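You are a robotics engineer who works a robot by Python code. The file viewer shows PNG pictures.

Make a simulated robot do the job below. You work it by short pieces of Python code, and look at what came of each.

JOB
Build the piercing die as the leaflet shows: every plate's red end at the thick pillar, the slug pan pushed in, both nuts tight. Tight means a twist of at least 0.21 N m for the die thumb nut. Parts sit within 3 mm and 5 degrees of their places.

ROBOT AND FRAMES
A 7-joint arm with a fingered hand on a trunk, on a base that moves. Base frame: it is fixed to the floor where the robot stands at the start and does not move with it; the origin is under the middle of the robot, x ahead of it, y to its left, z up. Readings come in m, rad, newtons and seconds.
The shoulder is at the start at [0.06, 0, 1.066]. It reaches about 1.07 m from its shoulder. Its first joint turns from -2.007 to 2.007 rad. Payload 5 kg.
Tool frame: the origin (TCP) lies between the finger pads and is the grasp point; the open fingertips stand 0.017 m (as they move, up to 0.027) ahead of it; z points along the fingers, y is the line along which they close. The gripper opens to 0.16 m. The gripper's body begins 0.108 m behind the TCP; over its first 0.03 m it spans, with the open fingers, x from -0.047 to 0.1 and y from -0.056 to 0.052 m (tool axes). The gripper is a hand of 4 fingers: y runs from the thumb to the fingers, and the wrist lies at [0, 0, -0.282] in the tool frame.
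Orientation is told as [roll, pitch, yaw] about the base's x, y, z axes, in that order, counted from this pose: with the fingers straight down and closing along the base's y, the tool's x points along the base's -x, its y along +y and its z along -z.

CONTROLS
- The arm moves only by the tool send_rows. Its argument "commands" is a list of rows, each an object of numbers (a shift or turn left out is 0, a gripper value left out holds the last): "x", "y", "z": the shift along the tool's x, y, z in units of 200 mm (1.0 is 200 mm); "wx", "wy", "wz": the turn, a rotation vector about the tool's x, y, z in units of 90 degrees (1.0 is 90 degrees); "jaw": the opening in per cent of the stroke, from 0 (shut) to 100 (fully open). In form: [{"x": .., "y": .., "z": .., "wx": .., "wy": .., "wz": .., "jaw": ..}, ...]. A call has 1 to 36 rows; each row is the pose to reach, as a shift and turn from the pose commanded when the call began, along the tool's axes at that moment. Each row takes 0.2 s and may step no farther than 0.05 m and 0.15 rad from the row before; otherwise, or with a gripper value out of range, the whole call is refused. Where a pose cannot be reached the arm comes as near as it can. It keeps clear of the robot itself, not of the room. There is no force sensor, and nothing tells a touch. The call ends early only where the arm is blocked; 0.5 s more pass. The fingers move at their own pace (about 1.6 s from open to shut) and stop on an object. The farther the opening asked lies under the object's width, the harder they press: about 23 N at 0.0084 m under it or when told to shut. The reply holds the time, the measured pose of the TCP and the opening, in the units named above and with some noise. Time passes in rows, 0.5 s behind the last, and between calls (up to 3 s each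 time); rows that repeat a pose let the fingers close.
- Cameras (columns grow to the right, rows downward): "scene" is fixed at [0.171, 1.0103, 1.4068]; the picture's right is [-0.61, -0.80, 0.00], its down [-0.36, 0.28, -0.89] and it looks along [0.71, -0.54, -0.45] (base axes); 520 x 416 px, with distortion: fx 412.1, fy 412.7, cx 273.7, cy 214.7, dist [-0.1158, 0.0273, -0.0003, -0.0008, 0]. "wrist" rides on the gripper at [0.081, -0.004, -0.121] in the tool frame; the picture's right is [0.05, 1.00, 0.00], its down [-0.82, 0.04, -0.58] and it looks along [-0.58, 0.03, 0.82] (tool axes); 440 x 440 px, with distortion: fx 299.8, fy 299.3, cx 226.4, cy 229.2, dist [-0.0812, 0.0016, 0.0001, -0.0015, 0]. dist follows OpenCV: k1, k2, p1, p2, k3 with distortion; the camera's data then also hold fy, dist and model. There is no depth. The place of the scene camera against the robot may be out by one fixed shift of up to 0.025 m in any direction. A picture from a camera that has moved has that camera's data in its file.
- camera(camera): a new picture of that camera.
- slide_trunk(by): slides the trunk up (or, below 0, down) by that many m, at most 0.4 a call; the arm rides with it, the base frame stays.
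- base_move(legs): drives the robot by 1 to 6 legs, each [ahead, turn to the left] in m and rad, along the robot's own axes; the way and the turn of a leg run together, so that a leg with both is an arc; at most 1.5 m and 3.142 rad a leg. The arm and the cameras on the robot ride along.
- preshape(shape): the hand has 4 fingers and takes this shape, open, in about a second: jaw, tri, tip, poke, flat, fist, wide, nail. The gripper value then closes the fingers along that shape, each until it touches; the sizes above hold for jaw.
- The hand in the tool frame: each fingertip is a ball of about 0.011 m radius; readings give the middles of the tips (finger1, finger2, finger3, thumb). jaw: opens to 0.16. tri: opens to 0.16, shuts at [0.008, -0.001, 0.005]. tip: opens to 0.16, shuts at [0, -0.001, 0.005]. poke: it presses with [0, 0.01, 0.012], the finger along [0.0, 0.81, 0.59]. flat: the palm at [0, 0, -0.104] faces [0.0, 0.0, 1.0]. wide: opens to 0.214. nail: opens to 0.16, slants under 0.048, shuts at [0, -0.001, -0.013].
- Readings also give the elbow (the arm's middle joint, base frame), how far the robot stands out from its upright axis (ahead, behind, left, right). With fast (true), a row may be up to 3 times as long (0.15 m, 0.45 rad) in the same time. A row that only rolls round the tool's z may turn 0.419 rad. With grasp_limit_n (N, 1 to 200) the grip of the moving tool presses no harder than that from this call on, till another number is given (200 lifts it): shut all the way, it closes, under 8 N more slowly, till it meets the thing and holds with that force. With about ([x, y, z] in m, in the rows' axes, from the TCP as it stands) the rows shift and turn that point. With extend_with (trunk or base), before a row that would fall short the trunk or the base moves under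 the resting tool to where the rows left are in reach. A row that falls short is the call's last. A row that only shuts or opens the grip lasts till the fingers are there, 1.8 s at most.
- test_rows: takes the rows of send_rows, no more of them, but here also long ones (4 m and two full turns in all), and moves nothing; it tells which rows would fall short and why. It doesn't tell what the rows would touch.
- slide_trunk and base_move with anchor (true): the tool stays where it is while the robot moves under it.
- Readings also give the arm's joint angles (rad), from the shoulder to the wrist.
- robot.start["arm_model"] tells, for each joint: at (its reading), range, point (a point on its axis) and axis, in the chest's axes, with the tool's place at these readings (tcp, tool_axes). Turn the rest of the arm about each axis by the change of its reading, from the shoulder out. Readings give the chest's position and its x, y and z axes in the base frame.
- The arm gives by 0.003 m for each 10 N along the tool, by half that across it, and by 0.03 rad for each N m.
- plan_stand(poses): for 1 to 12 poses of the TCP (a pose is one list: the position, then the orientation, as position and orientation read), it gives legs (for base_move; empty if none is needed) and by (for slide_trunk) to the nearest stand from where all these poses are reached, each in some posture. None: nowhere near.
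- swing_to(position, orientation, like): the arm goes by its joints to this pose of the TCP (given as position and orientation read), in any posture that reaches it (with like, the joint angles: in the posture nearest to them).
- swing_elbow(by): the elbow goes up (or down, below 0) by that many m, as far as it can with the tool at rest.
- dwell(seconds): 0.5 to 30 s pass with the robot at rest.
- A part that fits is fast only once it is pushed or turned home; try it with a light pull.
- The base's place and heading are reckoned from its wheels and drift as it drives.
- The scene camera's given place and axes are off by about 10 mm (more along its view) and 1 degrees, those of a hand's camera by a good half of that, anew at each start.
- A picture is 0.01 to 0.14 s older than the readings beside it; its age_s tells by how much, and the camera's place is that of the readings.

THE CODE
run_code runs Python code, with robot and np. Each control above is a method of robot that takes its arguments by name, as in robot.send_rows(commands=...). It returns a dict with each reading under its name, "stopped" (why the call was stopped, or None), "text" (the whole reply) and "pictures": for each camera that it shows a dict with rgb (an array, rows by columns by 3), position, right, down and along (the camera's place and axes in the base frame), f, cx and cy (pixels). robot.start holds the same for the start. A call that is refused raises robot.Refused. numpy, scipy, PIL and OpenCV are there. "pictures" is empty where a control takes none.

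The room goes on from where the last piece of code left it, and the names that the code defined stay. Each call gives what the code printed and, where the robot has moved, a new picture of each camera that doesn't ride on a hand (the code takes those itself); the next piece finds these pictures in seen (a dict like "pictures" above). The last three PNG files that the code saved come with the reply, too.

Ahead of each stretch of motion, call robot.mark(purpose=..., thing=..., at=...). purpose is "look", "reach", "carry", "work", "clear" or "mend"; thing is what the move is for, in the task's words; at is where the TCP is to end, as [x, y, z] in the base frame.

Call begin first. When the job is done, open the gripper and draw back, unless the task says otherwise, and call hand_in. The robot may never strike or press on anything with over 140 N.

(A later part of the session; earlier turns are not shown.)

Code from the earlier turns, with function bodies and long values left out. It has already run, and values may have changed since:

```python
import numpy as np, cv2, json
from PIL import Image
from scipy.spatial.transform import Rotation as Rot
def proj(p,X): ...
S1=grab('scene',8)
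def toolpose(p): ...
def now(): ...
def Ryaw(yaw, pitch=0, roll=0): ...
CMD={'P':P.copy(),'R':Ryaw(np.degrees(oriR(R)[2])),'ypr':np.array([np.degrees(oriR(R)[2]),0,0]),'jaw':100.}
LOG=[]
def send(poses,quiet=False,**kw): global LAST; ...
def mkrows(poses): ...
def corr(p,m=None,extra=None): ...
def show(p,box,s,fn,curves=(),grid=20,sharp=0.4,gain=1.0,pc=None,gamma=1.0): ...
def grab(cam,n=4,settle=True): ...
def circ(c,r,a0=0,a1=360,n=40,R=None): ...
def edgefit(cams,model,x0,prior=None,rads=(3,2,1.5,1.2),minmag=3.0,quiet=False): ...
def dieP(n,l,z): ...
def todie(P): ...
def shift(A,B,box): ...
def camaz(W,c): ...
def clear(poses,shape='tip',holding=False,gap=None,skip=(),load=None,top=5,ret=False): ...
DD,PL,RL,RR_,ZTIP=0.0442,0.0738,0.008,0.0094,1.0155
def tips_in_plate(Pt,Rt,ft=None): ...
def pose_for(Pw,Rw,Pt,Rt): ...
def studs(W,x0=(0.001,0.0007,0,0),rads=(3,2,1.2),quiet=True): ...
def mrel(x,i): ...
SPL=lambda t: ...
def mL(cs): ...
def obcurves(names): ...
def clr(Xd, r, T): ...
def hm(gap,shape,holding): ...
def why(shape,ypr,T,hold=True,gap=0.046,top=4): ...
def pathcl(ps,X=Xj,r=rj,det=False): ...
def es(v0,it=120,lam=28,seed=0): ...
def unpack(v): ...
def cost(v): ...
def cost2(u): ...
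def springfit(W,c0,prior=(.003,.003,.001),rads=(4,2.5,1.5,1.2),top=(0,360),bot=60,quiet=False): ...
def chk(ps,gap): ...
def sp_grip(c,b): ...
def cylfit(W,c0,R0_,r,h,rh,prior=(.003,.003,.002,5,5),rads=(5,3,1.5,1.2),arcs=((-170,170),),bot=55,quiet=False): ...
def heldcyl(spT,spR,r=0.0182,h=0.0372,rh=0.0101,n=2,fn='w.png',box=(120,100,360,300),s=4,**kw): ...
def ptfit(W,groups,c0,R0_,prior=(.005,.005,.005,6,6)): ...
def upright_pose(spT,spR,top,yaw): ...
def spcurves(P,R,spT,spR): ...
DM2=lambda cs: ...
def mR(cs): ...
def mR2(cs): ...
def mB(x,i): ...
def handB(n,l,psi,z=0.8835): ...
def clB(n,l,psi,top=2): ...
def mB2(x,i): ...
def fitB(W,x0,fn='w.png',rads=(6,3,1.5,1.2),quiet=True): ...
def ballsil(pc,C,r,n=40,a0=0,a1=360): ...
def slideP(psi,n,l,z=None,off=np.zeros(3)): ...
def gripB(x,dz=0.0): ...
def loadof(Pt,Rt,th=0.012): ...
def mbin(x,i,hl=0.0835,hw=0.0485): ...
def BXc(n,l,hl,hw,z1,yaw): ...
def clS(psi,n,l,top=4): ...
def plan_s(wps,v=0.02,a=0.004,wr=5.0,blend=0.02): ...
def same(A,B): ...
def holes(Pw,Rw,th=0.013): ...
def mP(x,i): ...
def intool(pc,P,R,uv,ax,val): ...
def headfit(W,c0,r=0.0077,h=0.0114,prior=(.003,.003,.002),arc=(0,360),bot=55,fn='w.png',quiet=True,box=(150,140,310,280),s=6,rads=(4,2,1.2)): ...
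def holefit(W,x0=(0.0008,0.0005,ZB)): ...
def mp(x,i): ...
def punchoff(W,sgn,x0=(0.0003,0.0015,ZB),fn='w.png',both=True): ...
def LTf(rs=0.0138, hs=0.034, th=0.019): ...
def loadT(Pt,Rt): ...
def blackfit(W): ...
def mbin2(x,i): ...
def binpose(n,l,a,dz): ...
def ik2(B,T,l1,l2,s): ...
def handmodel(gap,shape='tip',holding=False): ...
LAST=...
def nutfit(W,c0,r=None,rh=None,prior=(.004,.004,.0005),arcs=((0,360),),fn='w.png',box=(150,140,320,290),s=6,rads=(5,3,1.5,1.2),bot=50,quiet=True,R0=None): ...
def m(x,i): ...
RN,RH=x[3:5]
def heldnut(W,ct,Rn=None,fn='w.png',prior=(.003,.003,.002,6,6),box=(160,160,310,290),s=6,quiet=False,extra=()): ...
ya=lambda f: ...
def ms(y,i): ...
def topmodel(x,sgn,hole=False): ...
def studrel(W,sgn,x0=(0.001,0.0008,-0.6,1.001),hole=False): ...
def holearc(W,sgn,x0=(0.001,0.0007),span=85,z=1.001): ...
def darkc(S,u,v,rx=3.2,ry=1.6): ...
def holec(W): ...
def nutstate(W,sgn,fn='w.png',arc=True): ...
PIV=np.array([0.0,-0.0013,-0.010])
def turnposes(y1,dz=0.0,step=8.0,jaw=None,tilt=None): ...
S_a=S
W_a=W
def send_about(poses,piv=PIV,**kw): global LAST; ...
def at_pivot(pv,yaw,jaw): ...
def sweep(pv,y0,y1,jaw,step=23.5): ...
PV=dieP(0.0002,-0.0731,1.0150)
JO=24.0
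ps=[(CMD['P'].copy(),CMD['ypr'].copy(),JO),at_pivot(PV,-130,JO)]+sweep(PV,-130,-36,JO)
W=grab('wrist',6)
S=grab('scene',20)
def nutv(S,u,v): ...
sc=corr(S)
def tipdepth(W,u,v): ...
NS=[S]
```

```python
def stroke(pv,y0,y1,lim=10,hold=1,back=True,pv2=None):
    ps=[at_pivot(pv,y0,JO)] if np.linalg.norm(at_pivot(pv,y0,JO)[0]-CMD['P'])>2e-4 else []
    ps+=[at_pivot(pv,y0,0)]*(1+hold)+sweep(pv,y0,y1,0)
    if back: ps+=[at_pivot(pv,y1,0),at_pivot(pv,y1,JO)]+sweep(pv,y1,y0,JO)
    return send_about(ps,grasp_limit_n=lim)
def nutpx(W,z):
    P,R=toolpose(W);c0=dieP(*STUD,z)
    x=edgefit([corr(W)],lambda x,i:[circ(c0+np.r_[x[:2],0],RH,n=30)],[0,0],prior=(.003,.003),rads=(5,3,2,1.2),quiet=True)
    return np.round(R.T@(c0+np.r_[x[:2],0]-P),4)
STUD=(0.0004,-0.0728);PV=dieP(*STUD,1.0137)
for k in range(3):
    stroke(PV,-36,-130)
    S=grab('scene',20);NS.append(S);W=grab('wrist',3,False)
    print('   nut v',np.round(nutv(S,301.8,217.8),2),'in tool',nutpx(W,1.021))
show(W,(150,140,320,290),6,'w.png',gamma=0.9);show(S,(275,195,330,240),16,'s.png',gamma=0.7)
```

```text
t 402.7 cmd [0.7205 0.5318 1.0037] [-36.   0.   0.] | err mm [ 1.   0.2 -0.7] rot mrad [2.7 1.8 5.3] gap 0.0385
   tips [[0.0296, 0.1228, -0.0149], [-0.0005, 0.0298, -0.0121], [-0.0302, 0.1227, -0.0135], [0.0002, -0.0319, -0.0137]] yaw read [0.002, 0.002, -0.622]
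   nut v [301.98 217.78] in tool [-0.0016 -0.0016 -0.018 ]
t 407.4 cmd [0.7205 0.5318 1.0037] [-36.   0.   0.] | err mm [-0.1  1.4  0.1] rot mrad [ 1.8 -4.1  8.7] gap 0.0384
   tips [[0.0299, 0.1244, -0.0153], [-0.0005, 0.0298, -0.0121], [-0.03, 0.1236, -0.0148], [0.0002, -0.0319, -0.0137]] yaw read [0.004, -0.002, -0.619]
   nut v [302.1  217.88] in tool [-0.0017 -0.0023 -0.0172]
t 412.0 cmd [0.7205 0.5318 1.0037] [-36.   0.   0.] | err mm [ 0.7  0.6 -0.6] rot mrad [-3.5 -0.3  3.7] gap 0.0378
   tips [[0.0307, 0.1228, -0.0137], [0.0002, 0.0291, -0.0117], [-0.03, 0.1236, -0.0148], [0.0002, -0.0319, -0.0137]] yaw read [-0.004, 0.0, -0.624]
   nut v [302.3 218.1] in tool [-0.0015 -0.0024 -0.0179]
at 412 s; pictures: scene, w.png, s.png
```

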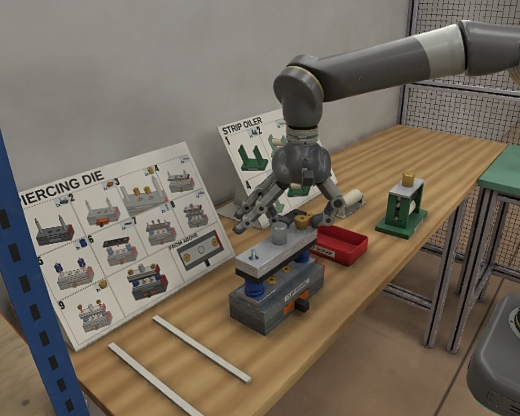

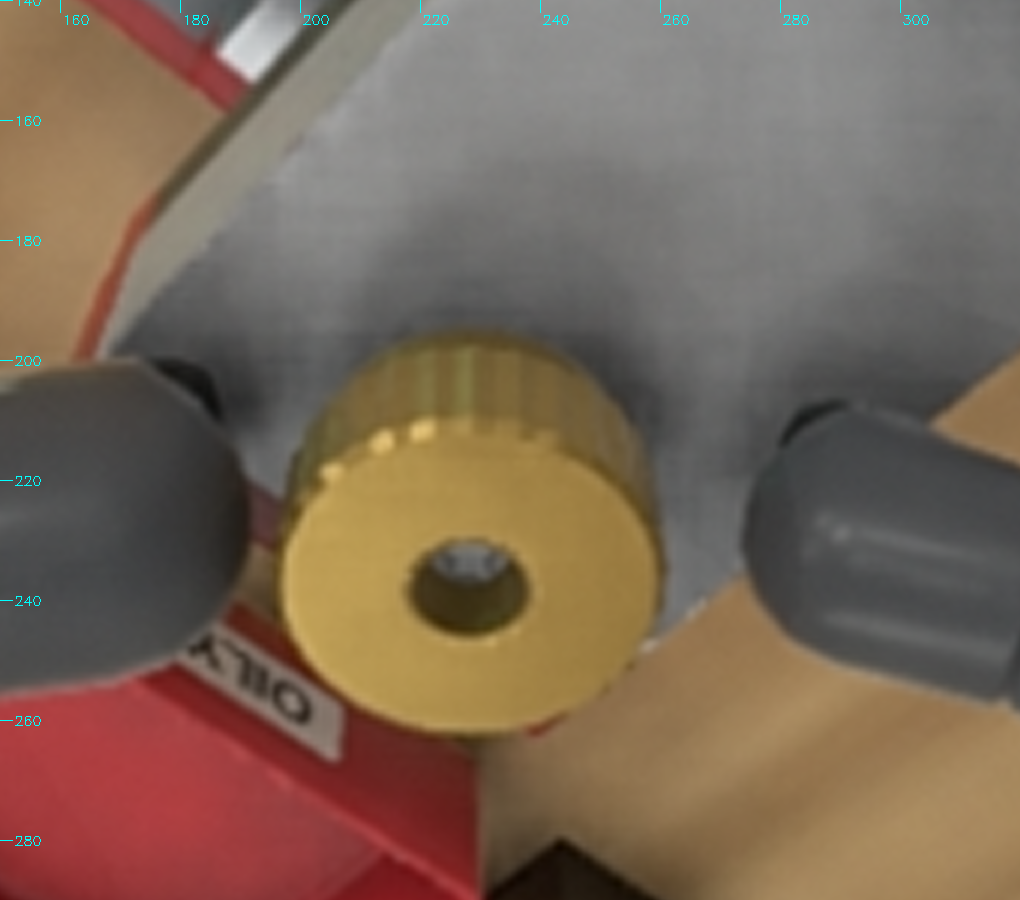

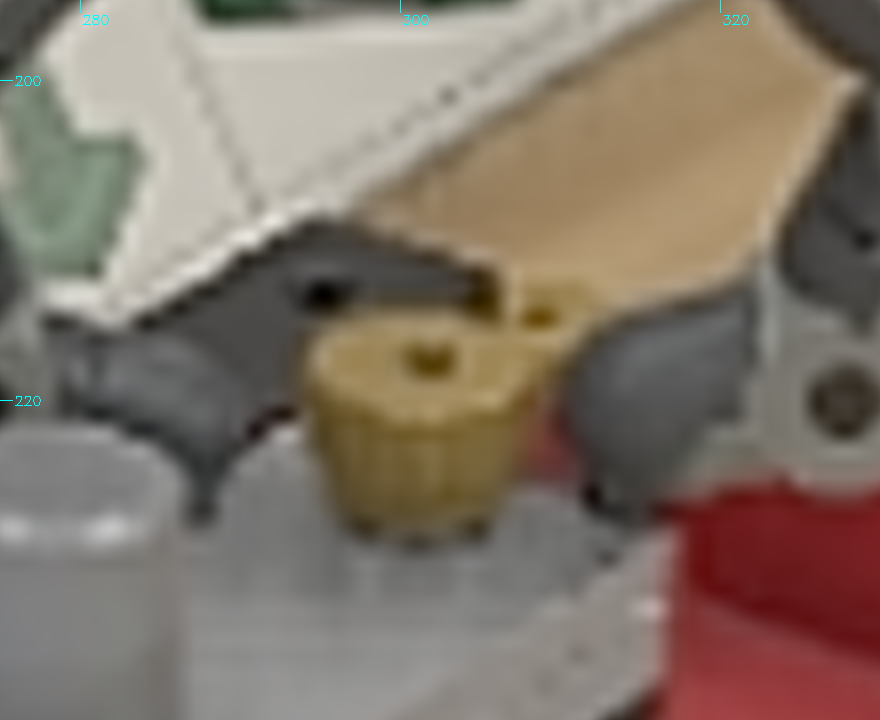

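```python
for S_ in NS[1:]: print([shift(NS[0],S_,b)[0].tolist() for b in((228,290,300,335),(296,280,326,315),(232,246,275,280),(296,212,309,228))])
print(shift(S1,S,(228,296,280,335)),shift(S1,S,(308,272,326,296)))
```

```text
[[-0.01, -0.02], [0.02, -0.02], [-0.0, -0.0], [0.05, 0.17]]
[[0.02, 0.0], [-0.02, -0.03], [-0.02, -0.02], [0.19, 0.27]]
[[0.01, 0.02], [-0.01, -0.02], [0.01, 0.01], [0.16, 0.39]]
(array([0.94, 0.33]), 0.606) (array([0.12, 0.34]), 0.911)
at 412 s; pictures: none, as the robot has not moved
```

```python
PV=PV+Ryaw(-36,0,0)@np.array([-0.0004,-0.0007,0])
def sink(box=(296,212,309,228)): return shift(NS[0],NS[-1],box)[0][1]
hist=[0,0.17,0.27,0.39]
for k in range(4):
    stroke(PV,-36,-130)
    S=grab('scene',20);NS.append(S);W=grab('wrist',3,False);hist.append(sink())
    print('   sink',hist[-1],'nut v',np.round(nutv(S,302,218.3),2),'in tool',nutpx(W,1.020))
    if hist[-1]-hist[-3]<0.1: break
show(W,(150,140,320,290),6,'w.png',gamma=0.9);show(S,(275,195,330,240),16,'s.png',gamma=0.7)
```

```text
t 417.0 cmd [0.7204 0.531  1.0037] [-36.   0.   0.] | err mm [ 1.7 -0.3 -0.4] rot mrad [-0.7 -0.   3.5] gap 0.0378
   tips [[0.0296, 0.1254, -0.0152], [0.0012, 0.03, -0.0113], [-0.03, 0.1236, -0.0148], [0.0002, -0.0319, -0.0137]] yaw read [0.0, 0.0, -0.625]
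   sink 0.47 nut v [301.95 218.26] in tool [ 0.0002 -0.0018 -0.0167]
t 421.9 cmd [0.7204 0.531  1.0037] [-36.   0.   0.] | err mm [1.1 0.5 0.2] rot mrad [0.4 0.9 5.8] gap 0.0386
   tips [[0.0299, 0.1239, -0.013], [0.0005, 0.0298, -0.0122], [-0.0298, 0.1245, -0.0143], [-0.0007, -0.0328, -0.0144]] yaw read [-0.001, 0.002, -0.622]
   sink 0.61 nut v [302.06 218.34] in tool [-0.0011 -0.0011 -0.0161]
t 426.1 cmd [0.7204 0.531  1.0037] [-36.   0.   0.] | err mm [0.9 0.8 0. ] rot mrad [3.9 0.3 3. ] gap 0.0386
   tips [[0.0296, 0.1246, -0.0153], [0.0005, 0.0298, -0.0122], [-0.0297, 0.1239, -0.0156], [0.0004, -0.0323, -0.0141]] yaw read [0.003, 0.004, -0.623]
   sink 0.7 nut v [301.93 218.4 ] in tool [-0.0013 -0.0012 -0.0163]
t 430.7 cmd [0.7204 0.531  1.0037] [-36.   0.   0.] | err mm [ 0.5 -0.1 -1.4] rot mrad [ 0.7 -4.9  3.8] gap 0.0384
   tips [[0.0296, 0.1246, -0.0153], [0.0005, 0.0298, -0.0122], [-0.03, 0.1255, -0.0155], [0.0004, -0.0323, -0.0141]] yaw read [0.001, -0.002, -0.623]
   sink 0.86 nut v [301.89 218.58] in tool [ 0.0008 -0.0004 -0.0177]
at 431 s; pictures: scene, w.png, s.png
```

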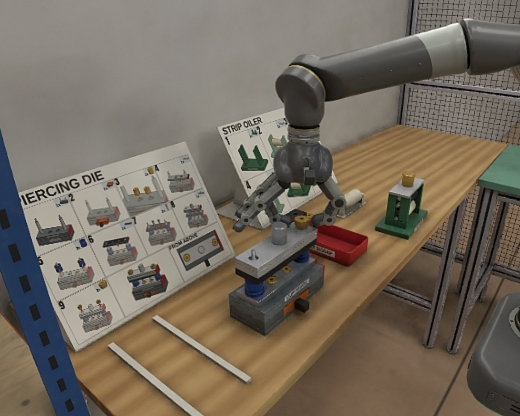

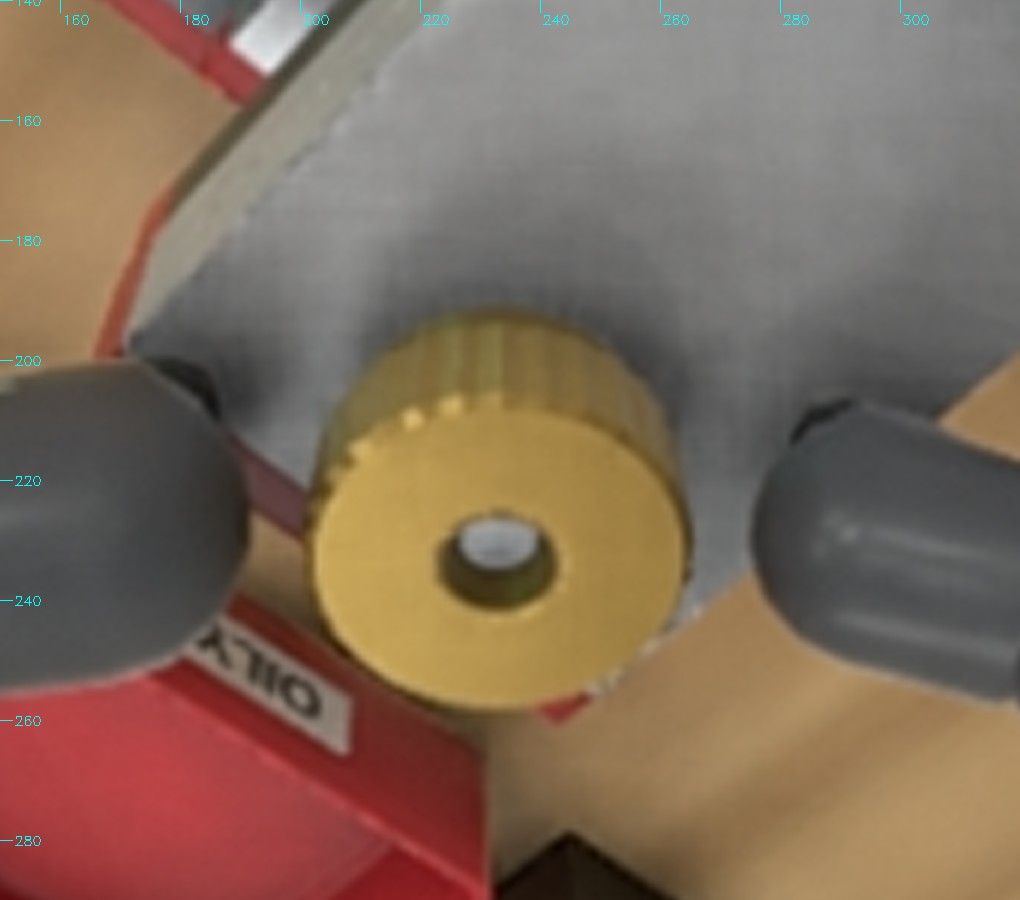

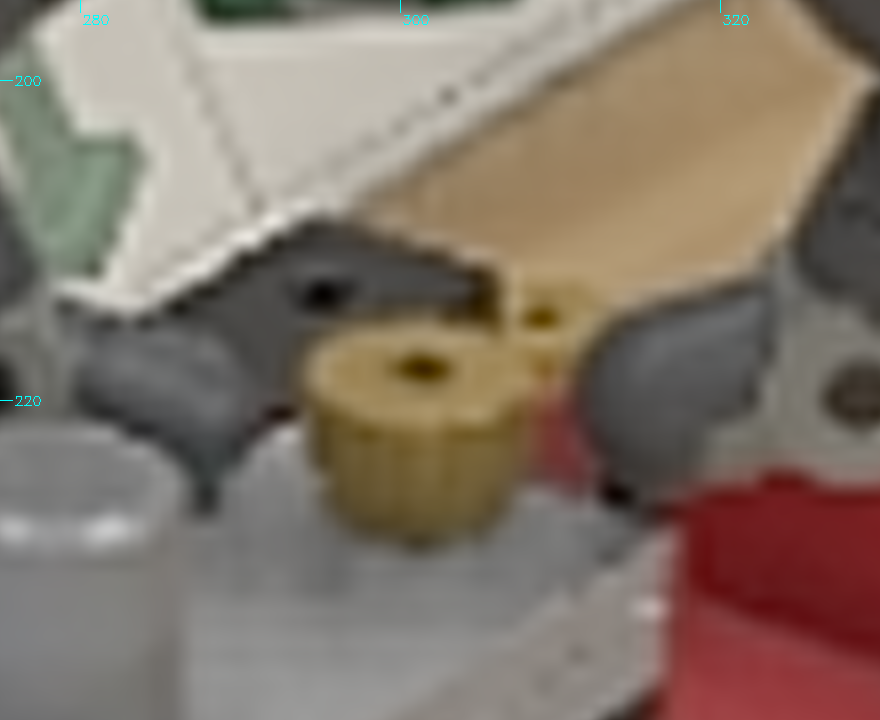

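```python
def studdepth(W,z,fn=None):
    pc=corr(W);c0=dieP(*STUD,z);az=camaz(W,c0)
    x=edgefit([pc],lambda x,i:[circ(c0+np.r_[x[:2],0],RH,az+100,az+260,24),circ(c0+np.r_[x[:2],0],RN,az+130,az+230,20)][:1],[0,0],prior=(.003,.003),rads=(5,3,2,1.2),quiet=True)
    c=c0+np.r_[x[:2],0];uv=proj(pc,c[None])[0];g=W['rgb'].astype(np.float32)
    from scipy.ndimage import map_coordinates as mc
    vs=np.arange(uv[1]-8,uv[1]+12,0.1);prof=lambda ch:np.mean([mc(g[...,ch],[vs-0.0,np.full(len(vs),uv[0]+du)],order=1) for du in(-1.5,-0.5,0.5,1.5)],0)
    b,r=prof(2),prof(0);i0=np.argmax(b[:110]);imin=i0+np.argmin(r[i0:i0+110]);half=(b[i0]+b[imin])/2
    v1=vs[i0+np.argmax(b[i0:]<half)];half2=(r[imin]+r[-15:].mean())/2;v2=vs[imin+np.argmax(r[imin:]>half2)]
    return round(float(v2-v1),2)
print(studdepth(W,1.020))
dep=[studdepth(W,1.020)]
PV=PV+[0,0,-0.0008]
for k in range(4):
    stroke(PV,-36,-130)
    S=grab('scene',20);NS.append(S);W=grab('wrist',6,False);hist.append(sink());dep.append(studdepth(W,1.019))
    print('   sink',hist[-1],'nut v',np.round(nutv(S,302,218.8),2),'wall px',dep[-1],'in tool',nutpx(W,1.019))
    if dep[-2]-dep[-1]<0.15 and hist[-1]-hist[-2]<0.06: break
show(W,(150,140,320,290),6,'w.png',gamma=0.9);show(S,(275,195,330,240),16,'s.png',gamma=0.7)
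```

```text
7.3
t 435.1 cmd [0.7204 0.531  1.0029] [-36.   0.   0.] | err mm [-0.8 -1.1 -1.8] rot mrad [ 2.4 -1.8  4.9] gap 0.038
   tips [[0.0296, 0.1246, -0.0153], [0.0001, 0.0306, -0.0116], [-0.03, 0.123, -0.013], [0.0004, -0.0323, -0.0141]] yaw read [0.004, -0.001, -0.622]
   sink 1.04 nut v [301.99 218.68] wall px 7.0 in tool [ 0.001   0.0002 -0.0179]
t 439.5 cmd [0.7204 0.531  1.0029] [-36.   0.   0.] | err mm [ 1.1  0.  -0.5] rot mrad [ 1.2 -3.4  2.3] gap 0.0381
   tips [[0.0304, 0.1242, -0.0143], [0.0002, 0.0303, -0.0122], [-0.03, 0.123, -0.013], [0.0004, -0.0323, -0.0141]] yaw read [0.002, -0.002, -0.627]
   sink 1.06 nut v [301.99 218.78] wall px 6.5 in tool [ 0.0005 -0.0011 -0.0166]
t 444.4 cmd [0.7204 0.531  1.0029] [-36.   0.   0.] | err mm [-0.5 -1.3  1. ] rot mrad [-1.3  0.7  1.5] gap 0.0379
   tips [[0.0304, 0.1242, -0.0143], [-0.0004, 0.029, -0.0118], [-0.03, 0.125, -0.0149], [0.0004, -0.0323, -0.0141]] yaw read [-0.002, 0.0, -0.626]
   sink 1.25 nut v [301.81 219.04] wall px 6.1 in tool [-0.0007 -0.0003 -0.0151]
t 448.9 cmd [0.7204 0.531  1.0029] [-36.   0.   0.] | err mm [ 1.  -0.4  0.3] rot mrad [-1.3 -0.   4.3] gap 0.0385
   tips [[0.0299, 0.1219, -0.0131], [0.0003, 0.0299, -0.0116], [-0.03, 0.125, -0.0149], [0.0004, -0.0323, -0.0141]] yaw read [0.0, 0.002, -0.625]
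   sink 1.39 nut v [301.84 219.08] wall px 3.2 in tool [ 0.0023 -0.0019 -0.0158]
at 449 s; pictures: scene, w.png, s.png
```

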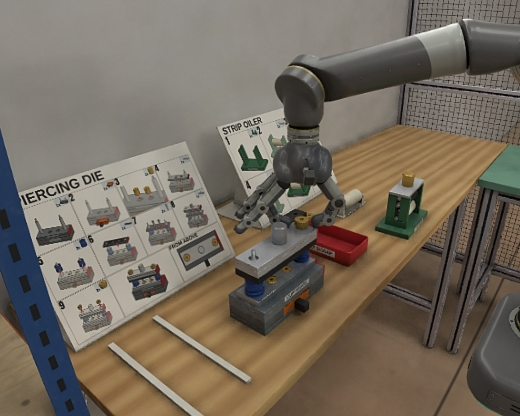

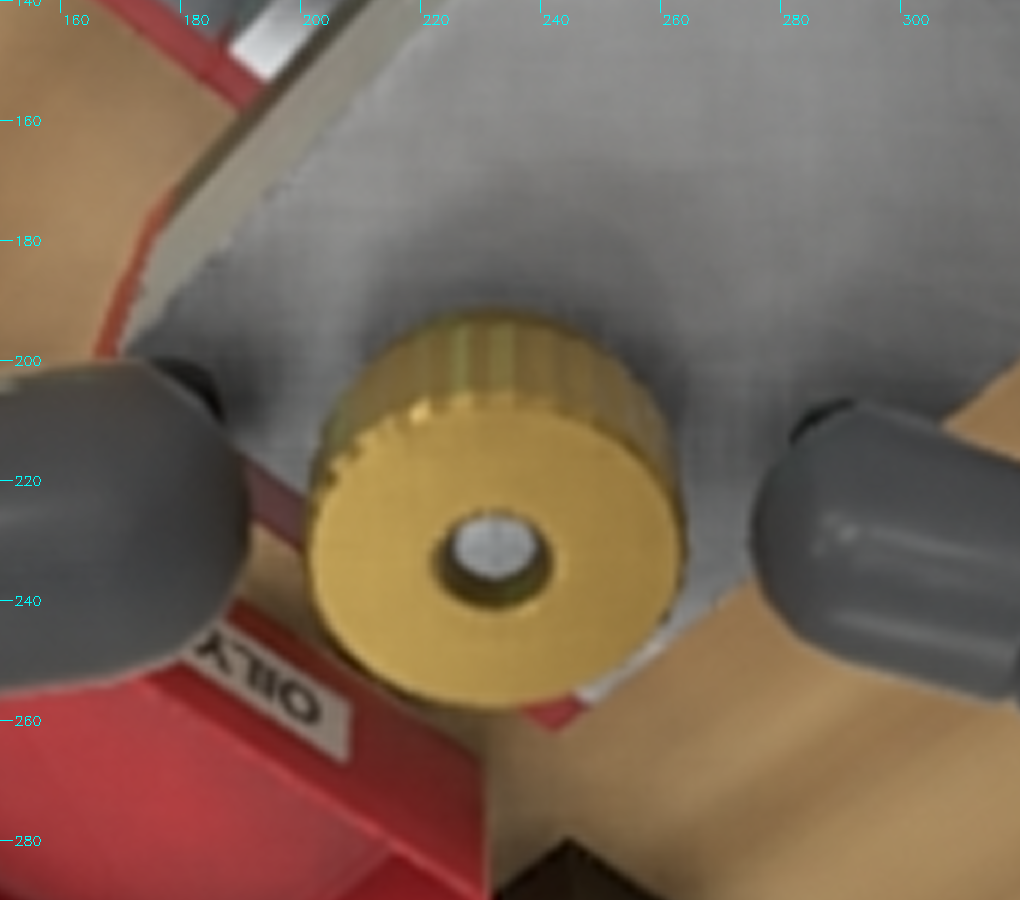

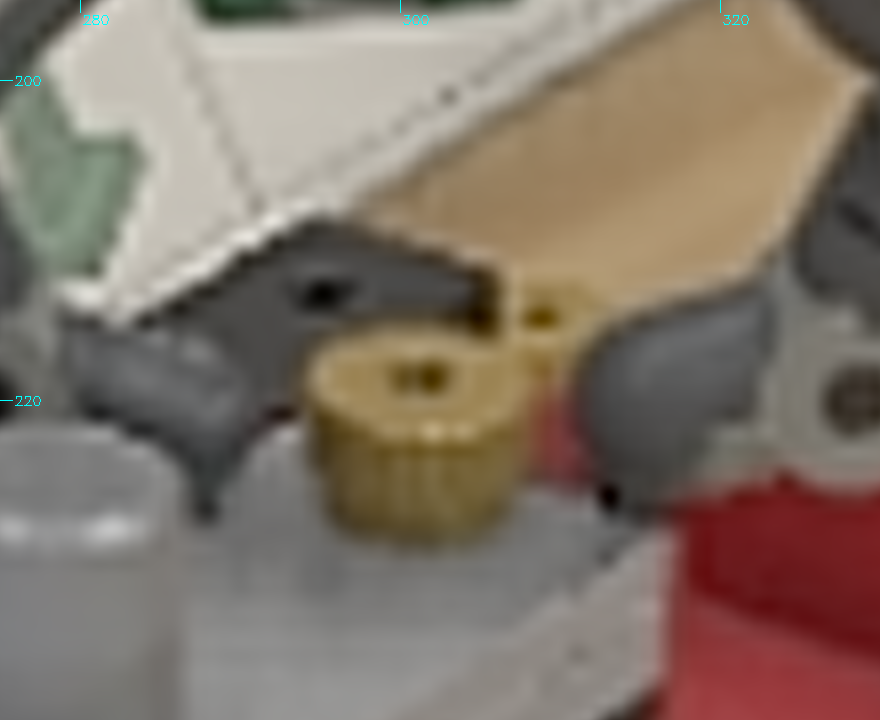

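```python
from scipy.ndimage import map_coordinates as mc
def nutcen(W,z):
    pc=corr(W);c0=dieP(*STUD,z);az=camaz(W,c0)
    x=edgefit([pc],lambda x,i:[circ(c0+np.r_[x[:2],0],RN+0.0004,az+135,az+225,20),circ(c0+np.r_[x[:2],0],RN+0.0006,az-50,az+50,20)],[0,0],prior=(.002,.002),rads=(5,3,2),quiet=True)
    x=edgefit([pc],lambda x,i:[circ(c0+np.r_[x[:2],0],RH,az+70,az+290,24)],x,prior=(.001,.001),rads=(1.5,1.2),quiet=True)
    return c0+np.r_[x[:2],0]
def studdepth(W,z):
    pc=corr(W);c=nutcen(W,z);uv=proj(pc,c[None])[0];g=W['rgb'].astype(np.float32)
    vs=np.arange(uv[1]-6,uv[1]+13,0.05);prof=lambda ch:np.mean([mc(g[...,ch],[vs,np.full(len(vs),uv[0]+du)],order=1) for du in(-1.5,-0.5,0.5,1.5)],0)
    b,r=prof(2),prof(0);i0=np.argmax(b[:200]);imin=i0+np.argmin(r[i0:i0+220]);half=(b[i0]+b[imin])/2
    v1=vs[i0+np.argmax(b[i0:]<half)];half2=(r[imin]+r[-30:].mean())/2;v2=vs[imin+np.argmax(r[imin:]>half2)]
    return round(float(v2-v1),2)
def knurl(W,z):
    """brightness round the nut's side against the world angle"""
    pc=corr(W);c=nutcen(W,z);az=camaz(W,c);A=np.arange(-55,55.1,0.5)+az;g=W['rgb'].astype(np.float32).mean(2);out=0
    for d in(0.003,0.005,0.007,0.009):
        X=c+np.c_[0.0148*np.cos(np.radians(A)),0.0148*np.sin(np.radians(A)),np.full(len(A),-d)];uv=proj(pc,X);out=out+mc(g,[uv[:,1],uv[:,0]],order=1)
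    from scipy.ndimage import gaussian_filter1d as gf
    return A,(out-gf(out,16))/4
W=grab('wrist',16,False);A,k_=knurl(W,1.0186)
pw=[abs((k_*np.hanning(len(A))*np.exp(-1j*np.radians(A)*N)).sum()) for N in range(12,61)];print([(N,round(p)) for N,p in zip(range(12,61),pw) if p>0.6*max(pw)])
print(studdepth(W,1.0186),[shift(NS[0],NS[-1],b)[0].tolist() for b in((228,290,300,335),(232,246,275,280),(275,236,318,262))])
def yawerr():
    P,R=now();e=Rot.from_matrix(R@CMD['R'].T).as_rotvec()[2]*1000
    e2=(LAST['orientation'][2]-np.radians(CMD['ypr'][0])+np.pi)%(2*np.pi)-np.pi
    return round(e,1),round(e2*1000,1)
```

```text
[(25, 131), (26, 158), (27, 181), (28, 196), (29, 203), (30, 200), (31, 188), (32, 170), (33, 147), (34, 122)]
5.5 [[0.0, 0.02], [-0.03, -0.02], [0.01, 0.02]]
at 449 s; pictures: none, as the robot has not moved
```

```python
def phase(W,z,N=30):
    A,k_=knurl(W,z);f=(k_*np.hanning(len(A))*np.exp(-1j*np.radians(A)*N)).sum();return round(float(-np.degrees(np.angle(f))/N%(360/N)),1),round(abs(f))
def fwd(pv,y0,y1,lim=10,hold=1,step=23.5):
    ps=[at_pivot(pv,y0,JO)] if np.linalg.norm(at_pivot(pv,y0,JO)[0]-CMD['P'])>2e-4 else []
    ps+=[at_pivot(pv,y0,0)]*(1+hold)+sweep(pv,y0,y1,0,step)
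    send_about(ps,grasp_limit_n=lim);print('   END yaw lag',yawerr())
def back(pv,y1,y0):
    send_about([at_pivot(pv,y1,JO)]+sweep(pv,y1,y0,JO))
def gauge(z=1.0184):
    global W,S
    S=grab('scene',16);NS.append(S);W=grab('wrist',12,False)
    print('   GAUGE sink',sink(),'wall px',studdepth(W,z),'phase',phase(W,z),'die',[shift(NS[0],S,b)[0].tolist() for b in((228,290,300,335),(296,280,326,315),(232,246,275,280))])
print(phase(W,1.0186))
fwd(PV,-36,-126);Wf=grab('wrist',4,False);back(PV,-126,-36);gauge()
a=show(Wf,(170,170,300,280),5,None,gamma=0.9);b=show(W,(170,170,300,280),5,None,gamma=0.9);Image.fromarray(np.hstack([a,b])).save('w.png')
```

```text
(1.3, 200)
t 451.0 cmd [0.7207 0.5292 1.0029] [-126.    0.    0.] | err mm [ 0.9  1.  -0.4] rot mrad [ 4.8  2.1 -3.8] gap 0.0229
   tips [[0.0298, 0.0975, 0.0033], [0.0005, 0.0212, -0.0115], [-0.0295, 0.1046, 0.0003], [0.0005, -0.0263, -0.0141]] yaw read [-0.002, 0.004, -2.202]
   END yaw lag (np.float64(-3.8), np.float64(-2.9))
t 453.3 cmd [0.7204 0.531  1.0029] [-36.   0.   0.] | err mm [-1.4  1.1 -0.2] rot mrad [1.6 2.4 4.7] gap 0.0379
   tips [[0.0304, 0.1239, -0.0154], [-0.0001, 0.029, -0.0108], [-0.03, 0.1257, -0.0149], [0.0004, -0.0324, -0.0137]] yaw read [-0.002, 0.003, -0.624]
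   GAUGE sink 1.46 wall px 4.95 phase (2.2, 205) die [[0.0, -0.02], [-0.01, -0.04], [0.0, -0.0]]
at 453 s; pictures: scene, w.png
```

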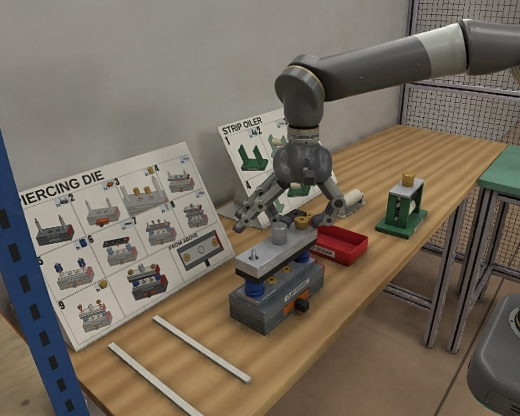

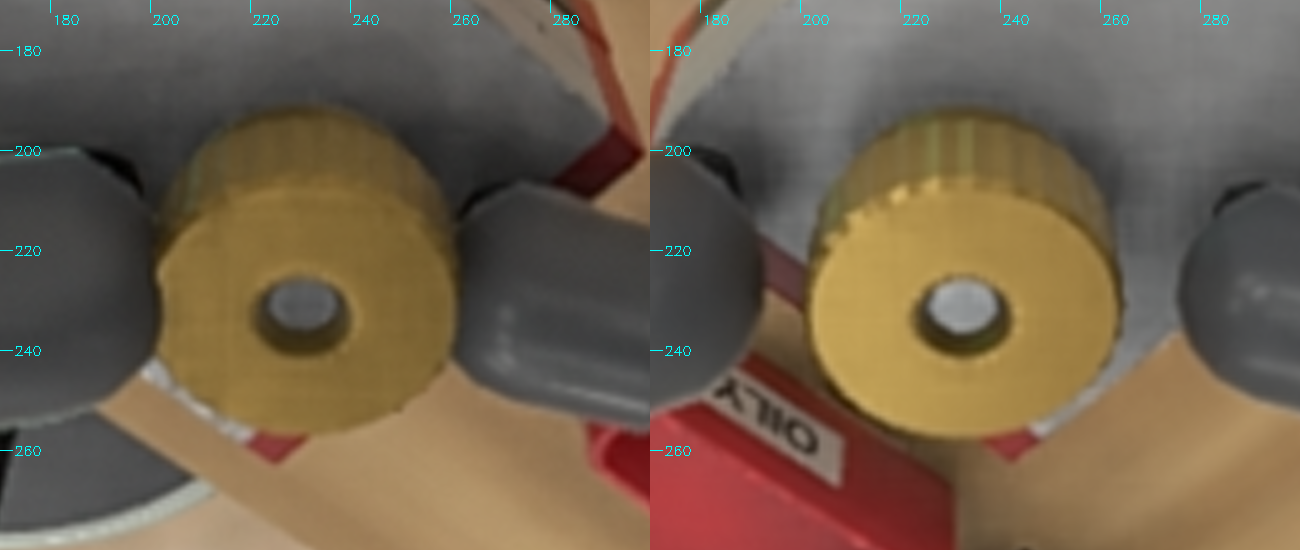

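```python
import inspect
S=grab('scene',16);W=grab('wrist',12,False)
Image.fromarray(np.clip(W['rgb'],0,255).astype(np.uint8)).resize((880,880),Image.LANCZOS).save('w.png')
show(S,(215,160,345,290),7,'s.png')
Image.fromarray(np.clip(S['rgb'],0,255).astype(np.uint8)).resize((1040,832),Image.LANCZOS).save('s2.png')
print(studdepth(W,1.0184), LAST['text'])
```

```text
4.95 t: 453.3
position: [0.7212, 0.5306, 1.003]
orientation: [-0.002, 0.003, -0.624]
finger_gap: 0.0379
shape: nail
fingertips: [[0.0304, 0.1239, -0.0154], [-0.0001, 0.029, -0.0108], [-0.03, 0.1257, -0.0149], [0.0004, -0.0324, -0.0137]]
joint angles: [0.379, 0.253, 0.81, 1.667, -0.644, 1.552, -0.688]
elbow: [0.4249, 0.2818, 1.3524]
joints allow a turn about the tool's z of: [3.84, -2.618]
trunk travel left (down, up): [-0.594, 0.396]
robot x, y, heading: [0.2391, 0.2499, 0.243]
stands out: [0.669, 0.302, 0.345, 0.345]
chest position: [0.2399, 0.2524, 0.9853]
chest axes: [[0.9688, 0.2478, 0.0], [-0.2478, 0.9688, -0.0001], [-0.0001, 0.0001, 1.0]]
at 453 s; pictures: w.png, s.png, s2.png
```

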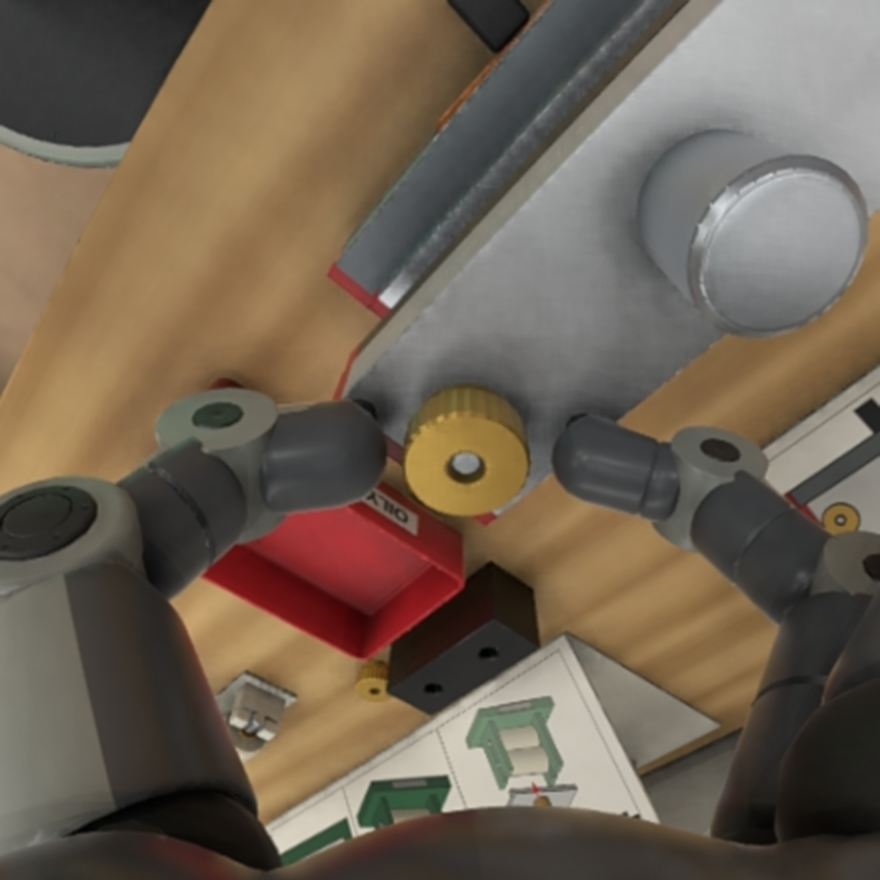

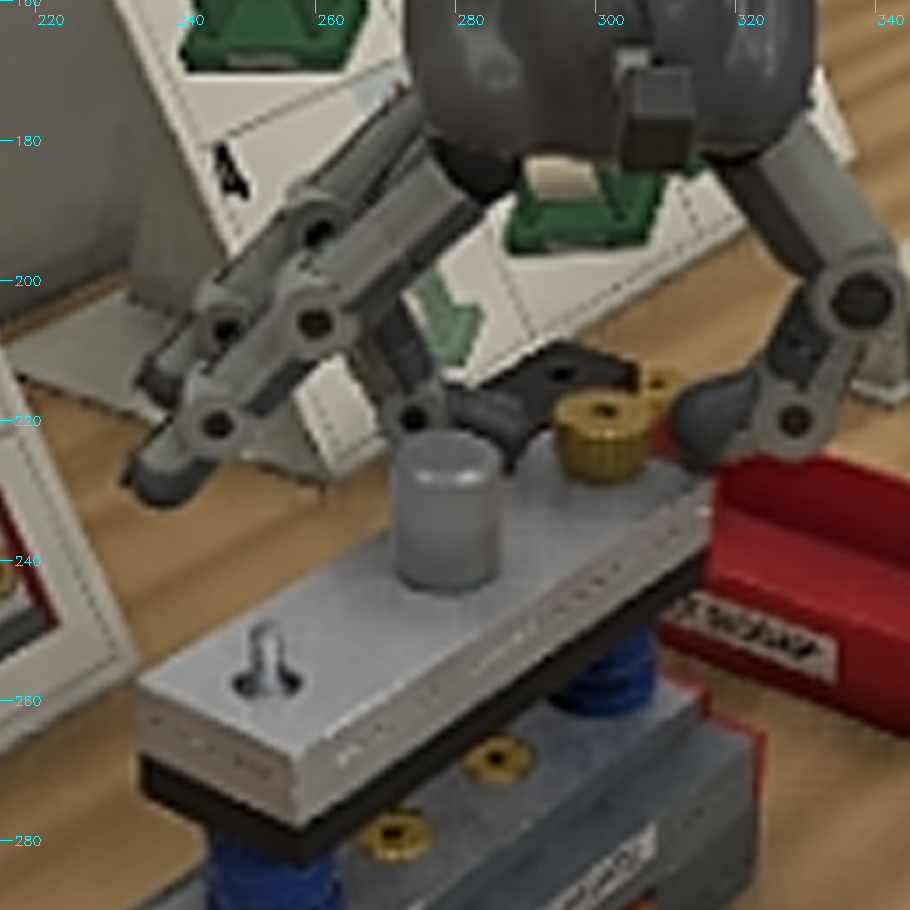

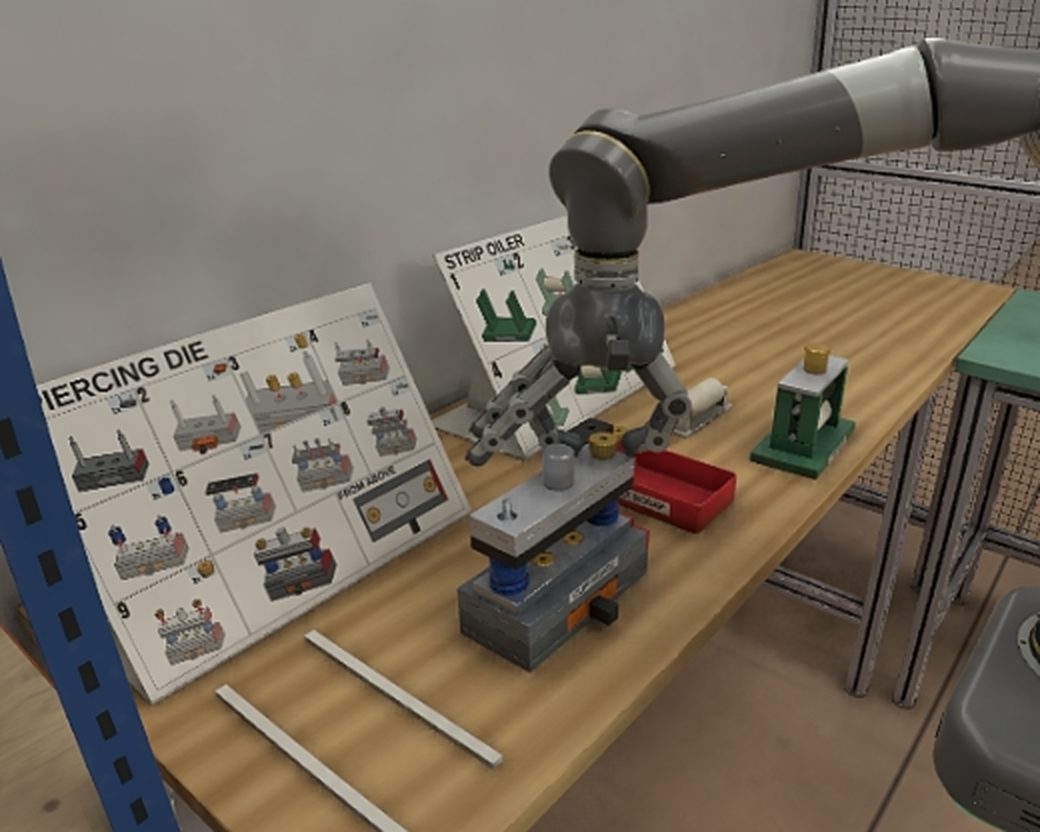

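```python
robot.mark(purpose='work',thing='thumb nut',at=[float(v) for v in CMD['P']])
for k in range(2):
    fwd(PV,-36,-126);back(PV,-126,-36);gauge(1.0180-0.0003*k)
show(S,(270,195,335,250),12,'s.png');show(W,(180,180,290,290),8,'w.png')
```

```text
t 455.9 cmd [0.7207 0.5292 1.0029] [-126.    0.    0.] | err mm [ 0.6 -0.8 -0.7] rot mrad [ 0.4  0.7 -0.9] gap 0.0234
   tips [[0.0298, 0.0964, 0.0043], [-0.0002, 0.021, -0.0119], [-0.03, 0.0971, 0.0028], [-0.0003, -0.0254, -0.0142]] yaw read [-0.001, 0.002, -2.199]
   END yaw lag (np.float64(-0.9), np.float64(0.1))
t 458.2 cmd [0.7204 0.531  1.0029] [-36.   0.   0.] | err mm [ 1.2  0.5 -0.2] rot mrad [3.2 0.9 1.4] gap 0.0382
   tips [[0.0293, 0.1163, -0.0076], [-0.0002, 0.0303, -0.0114], [-0.0303, 0.125, -0.0152], [-0.0004, -0.032, -0.0139]] yaw read [0.001, 0.004, -0.624]
   GAUGE sink 1.69 wall px 4.5 phase (9.2, 215) die [[-0.0, 0.0], [-0.0, -0.02], [0.01, 0.0]]
t 460.7 cmd [0.7207 0.5292 1.0029] [-126.    0.    0.] | err mm [-0.2 -0.5 -2.9] rot mrad [ 0.5  3.5 -5.6] gap 0.0228
   tips [[0.03, 0.1022, 0.0012], [0.0004, 0.02, -0.0118], [-0.0297, 0.0953, 0.0053], [0.0, -0.0267, -0.0147]] yaw read [-0.002, -0.003, -2.207]
   END yaw lag (np.float64(-5.6), np.float64(-7.9))
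t 463.1 cmd [0.7204 0.531  1.0029] [-36.   0.   0.] | err mm [-0.2 -0.9 -1.8] rot mrad [ 0.8 -0.3  5.6] gap 0.0376
   tips [[0.0299, 0.1248, -0.0145], [-0.0005, 0.0298, -0.0122], [-0.0296, 0.125, -0.0148], [0.0007, -0.0326, -0.0135]] yaw read [0.001, 0.001, -0.622]
   GAUGE sink 1.68 wall px 4.4 phase (4.9, 208) die [[-0.02, -0.01], [-0.03, 0.03], [-0.02, -0.02]]
at 463 s; pictures: scene, s.png, w.png
```

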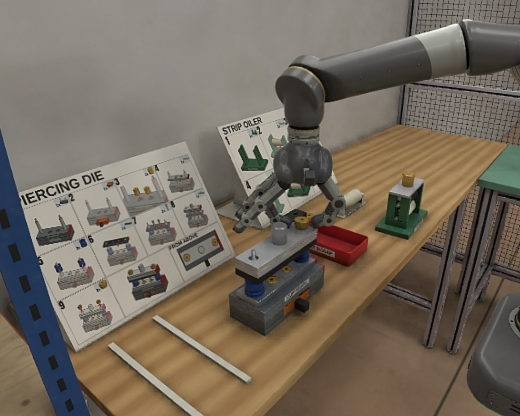

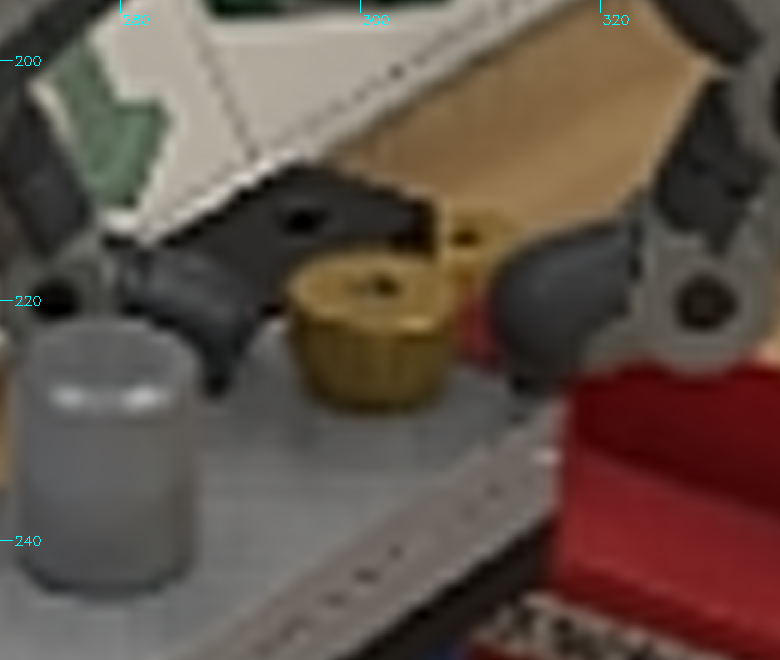

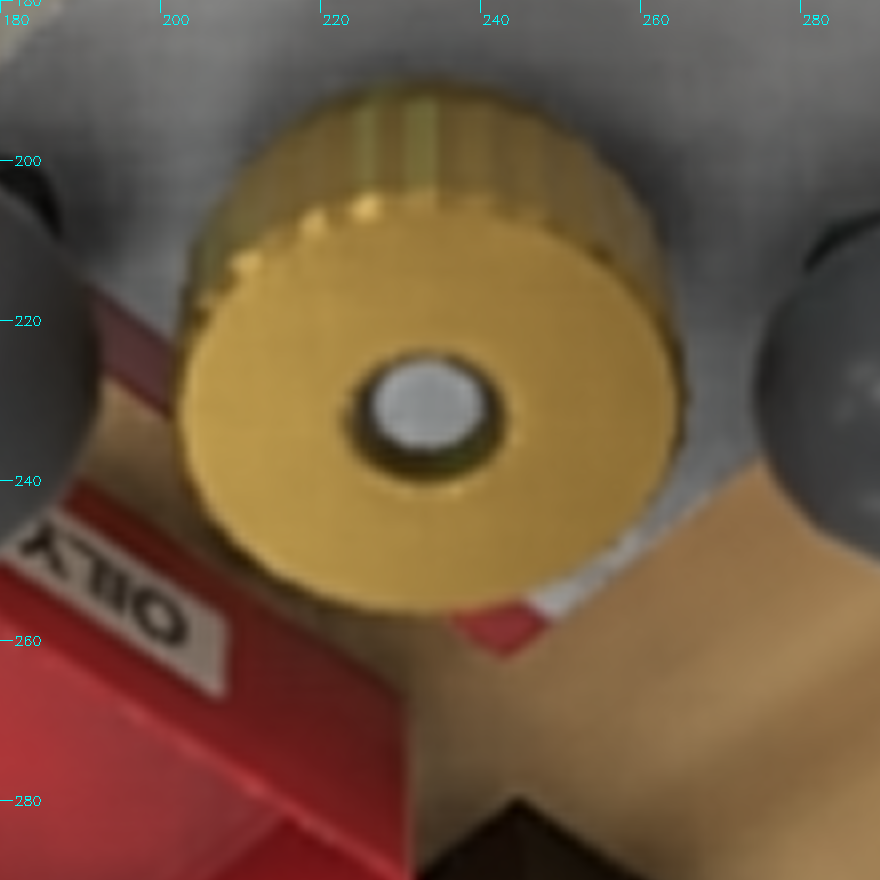

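```python
PVt=PV-np.array([0,0,0.001])
def meanread(n=1):
    P,R=now();return P,Rot.from_matrix(R@CMD['R'].T).as_rotvec()*1000
W0=W
ps=[at_pivot(PVt,-36,JO)]+[at_pivot(PVt,-36,0)]*3+sweep(PVt,-36,-116,0,step=13.4)
r=send_about(ps,grasp_limit_n=200)
print('lag',yawerr())
for k in range(3):
    c=robot.camera(camera='wrist');print(c.get('t'),meanread())
Wt=grab('wrist',8,False);show(Wt,(150,150,320,320),5,'w.png')
St=grab('scene',8,False);show(St,(255,180,345,260),10,'s.png')
print([shift(NS[0],St,b)[0].tolist() for b in((228,290,300,335),(296,280,326,315))])
```

```text
t 466.0 cmd [0.7208 0.5294 1.0019] [-116.    0.    0.] | err mm [-0.6 -0.4 -0.8] rot mrad [ 1.1 -0.4 -0.7] gap 0.0223
   tips [[0.0298, 0.0941, 0.0042], [0.0001, 0.0209, -0.0119], [-0.0302, 0.0979, 0.0047], [-0.0001, -0.0246, -0.014]] yaw read [0.0, -0.001, -2.025]
lag (np.float64(-0.7), np.float64(-0.4))
None (array([0.7203, 0.529 , 1.0011]), array([ 1.0787, -0.3916, -0.6887]))
None (array([0.7203, 0.529 , 1.0011]), array([ 1.0787, -0.3916, -0.6887]))
None (array([0.7203, 0.529 , 1.0011]), array([ 1.0787, -0.3916, -0.6887]))
[[0.01, 0.01], [-0.0, 0.01]]
at 466 s; pictures: scene, w.png, s.png
```

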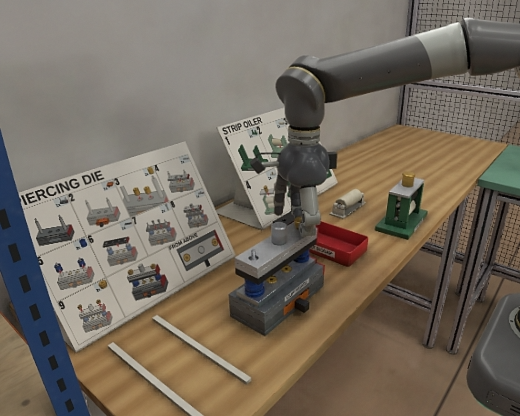

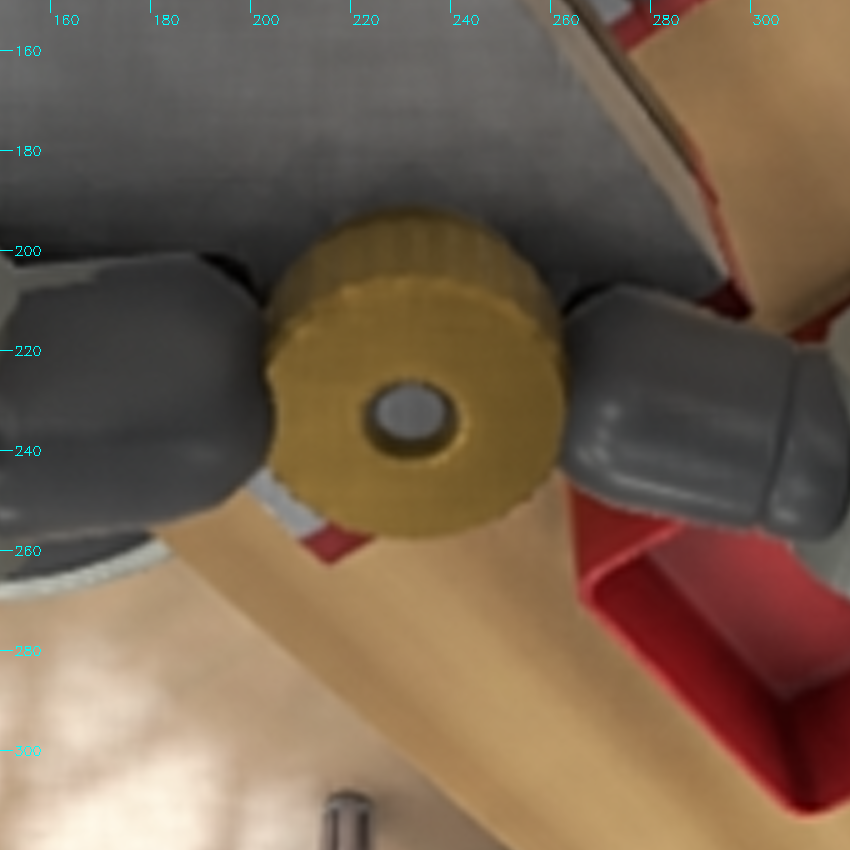

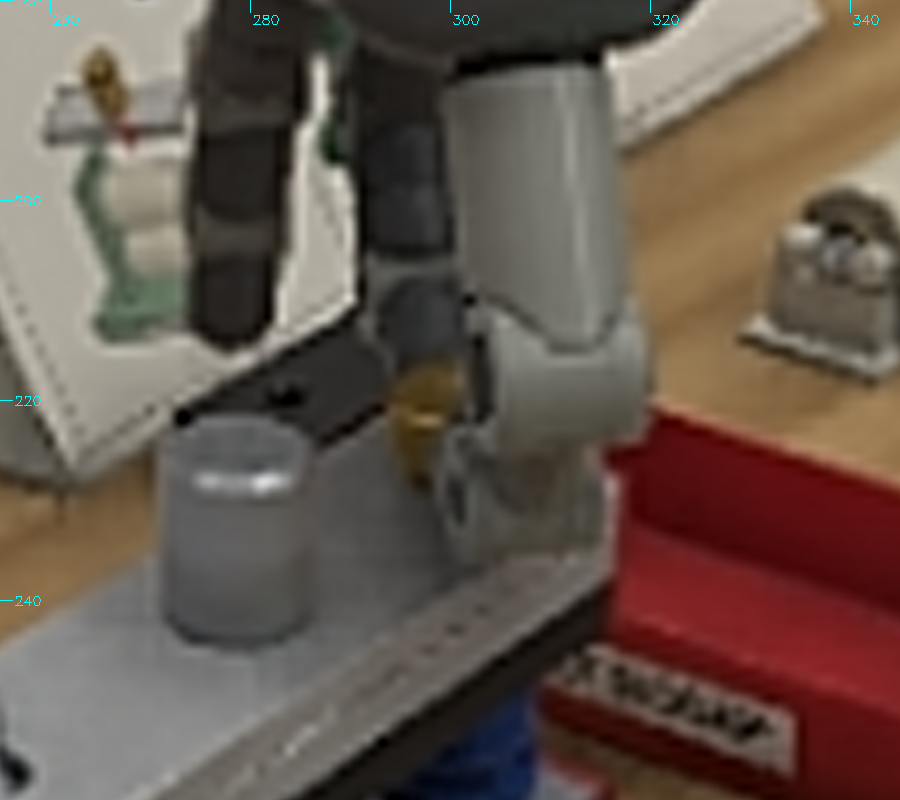

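```python
back(PVt,-116,-36);gauge(1.0177)
show(S,(270,195,335,250),12,'s.png');show(W,(180,180,290,290),8,'w.png')
```

```text
t 468.3 cmd [0.7204 0.531  1.0019] [-36.   0.   0.] | err mm [ 0.3 -0.1 -1.7] rot mrad [5.1 0.  6.1] gap 0.0385
   tips [[0.0299, 0.1237, -0.0148], [-0.0006, 0.0303, -0.0109], [-0.0298, 0.1178, -0.0096], [0.0, -0.0325, -0.0145]] yaw read [0.003, 0.004, -0.62]
   GAUGE sink 1.93 wall px 3.8 phase (8.9, 177) die [[0.0, 0.0], [-0.05, 0.05], [0.01, -0.02]]
at 468 s; pictures: scene, s.png, w.png
```

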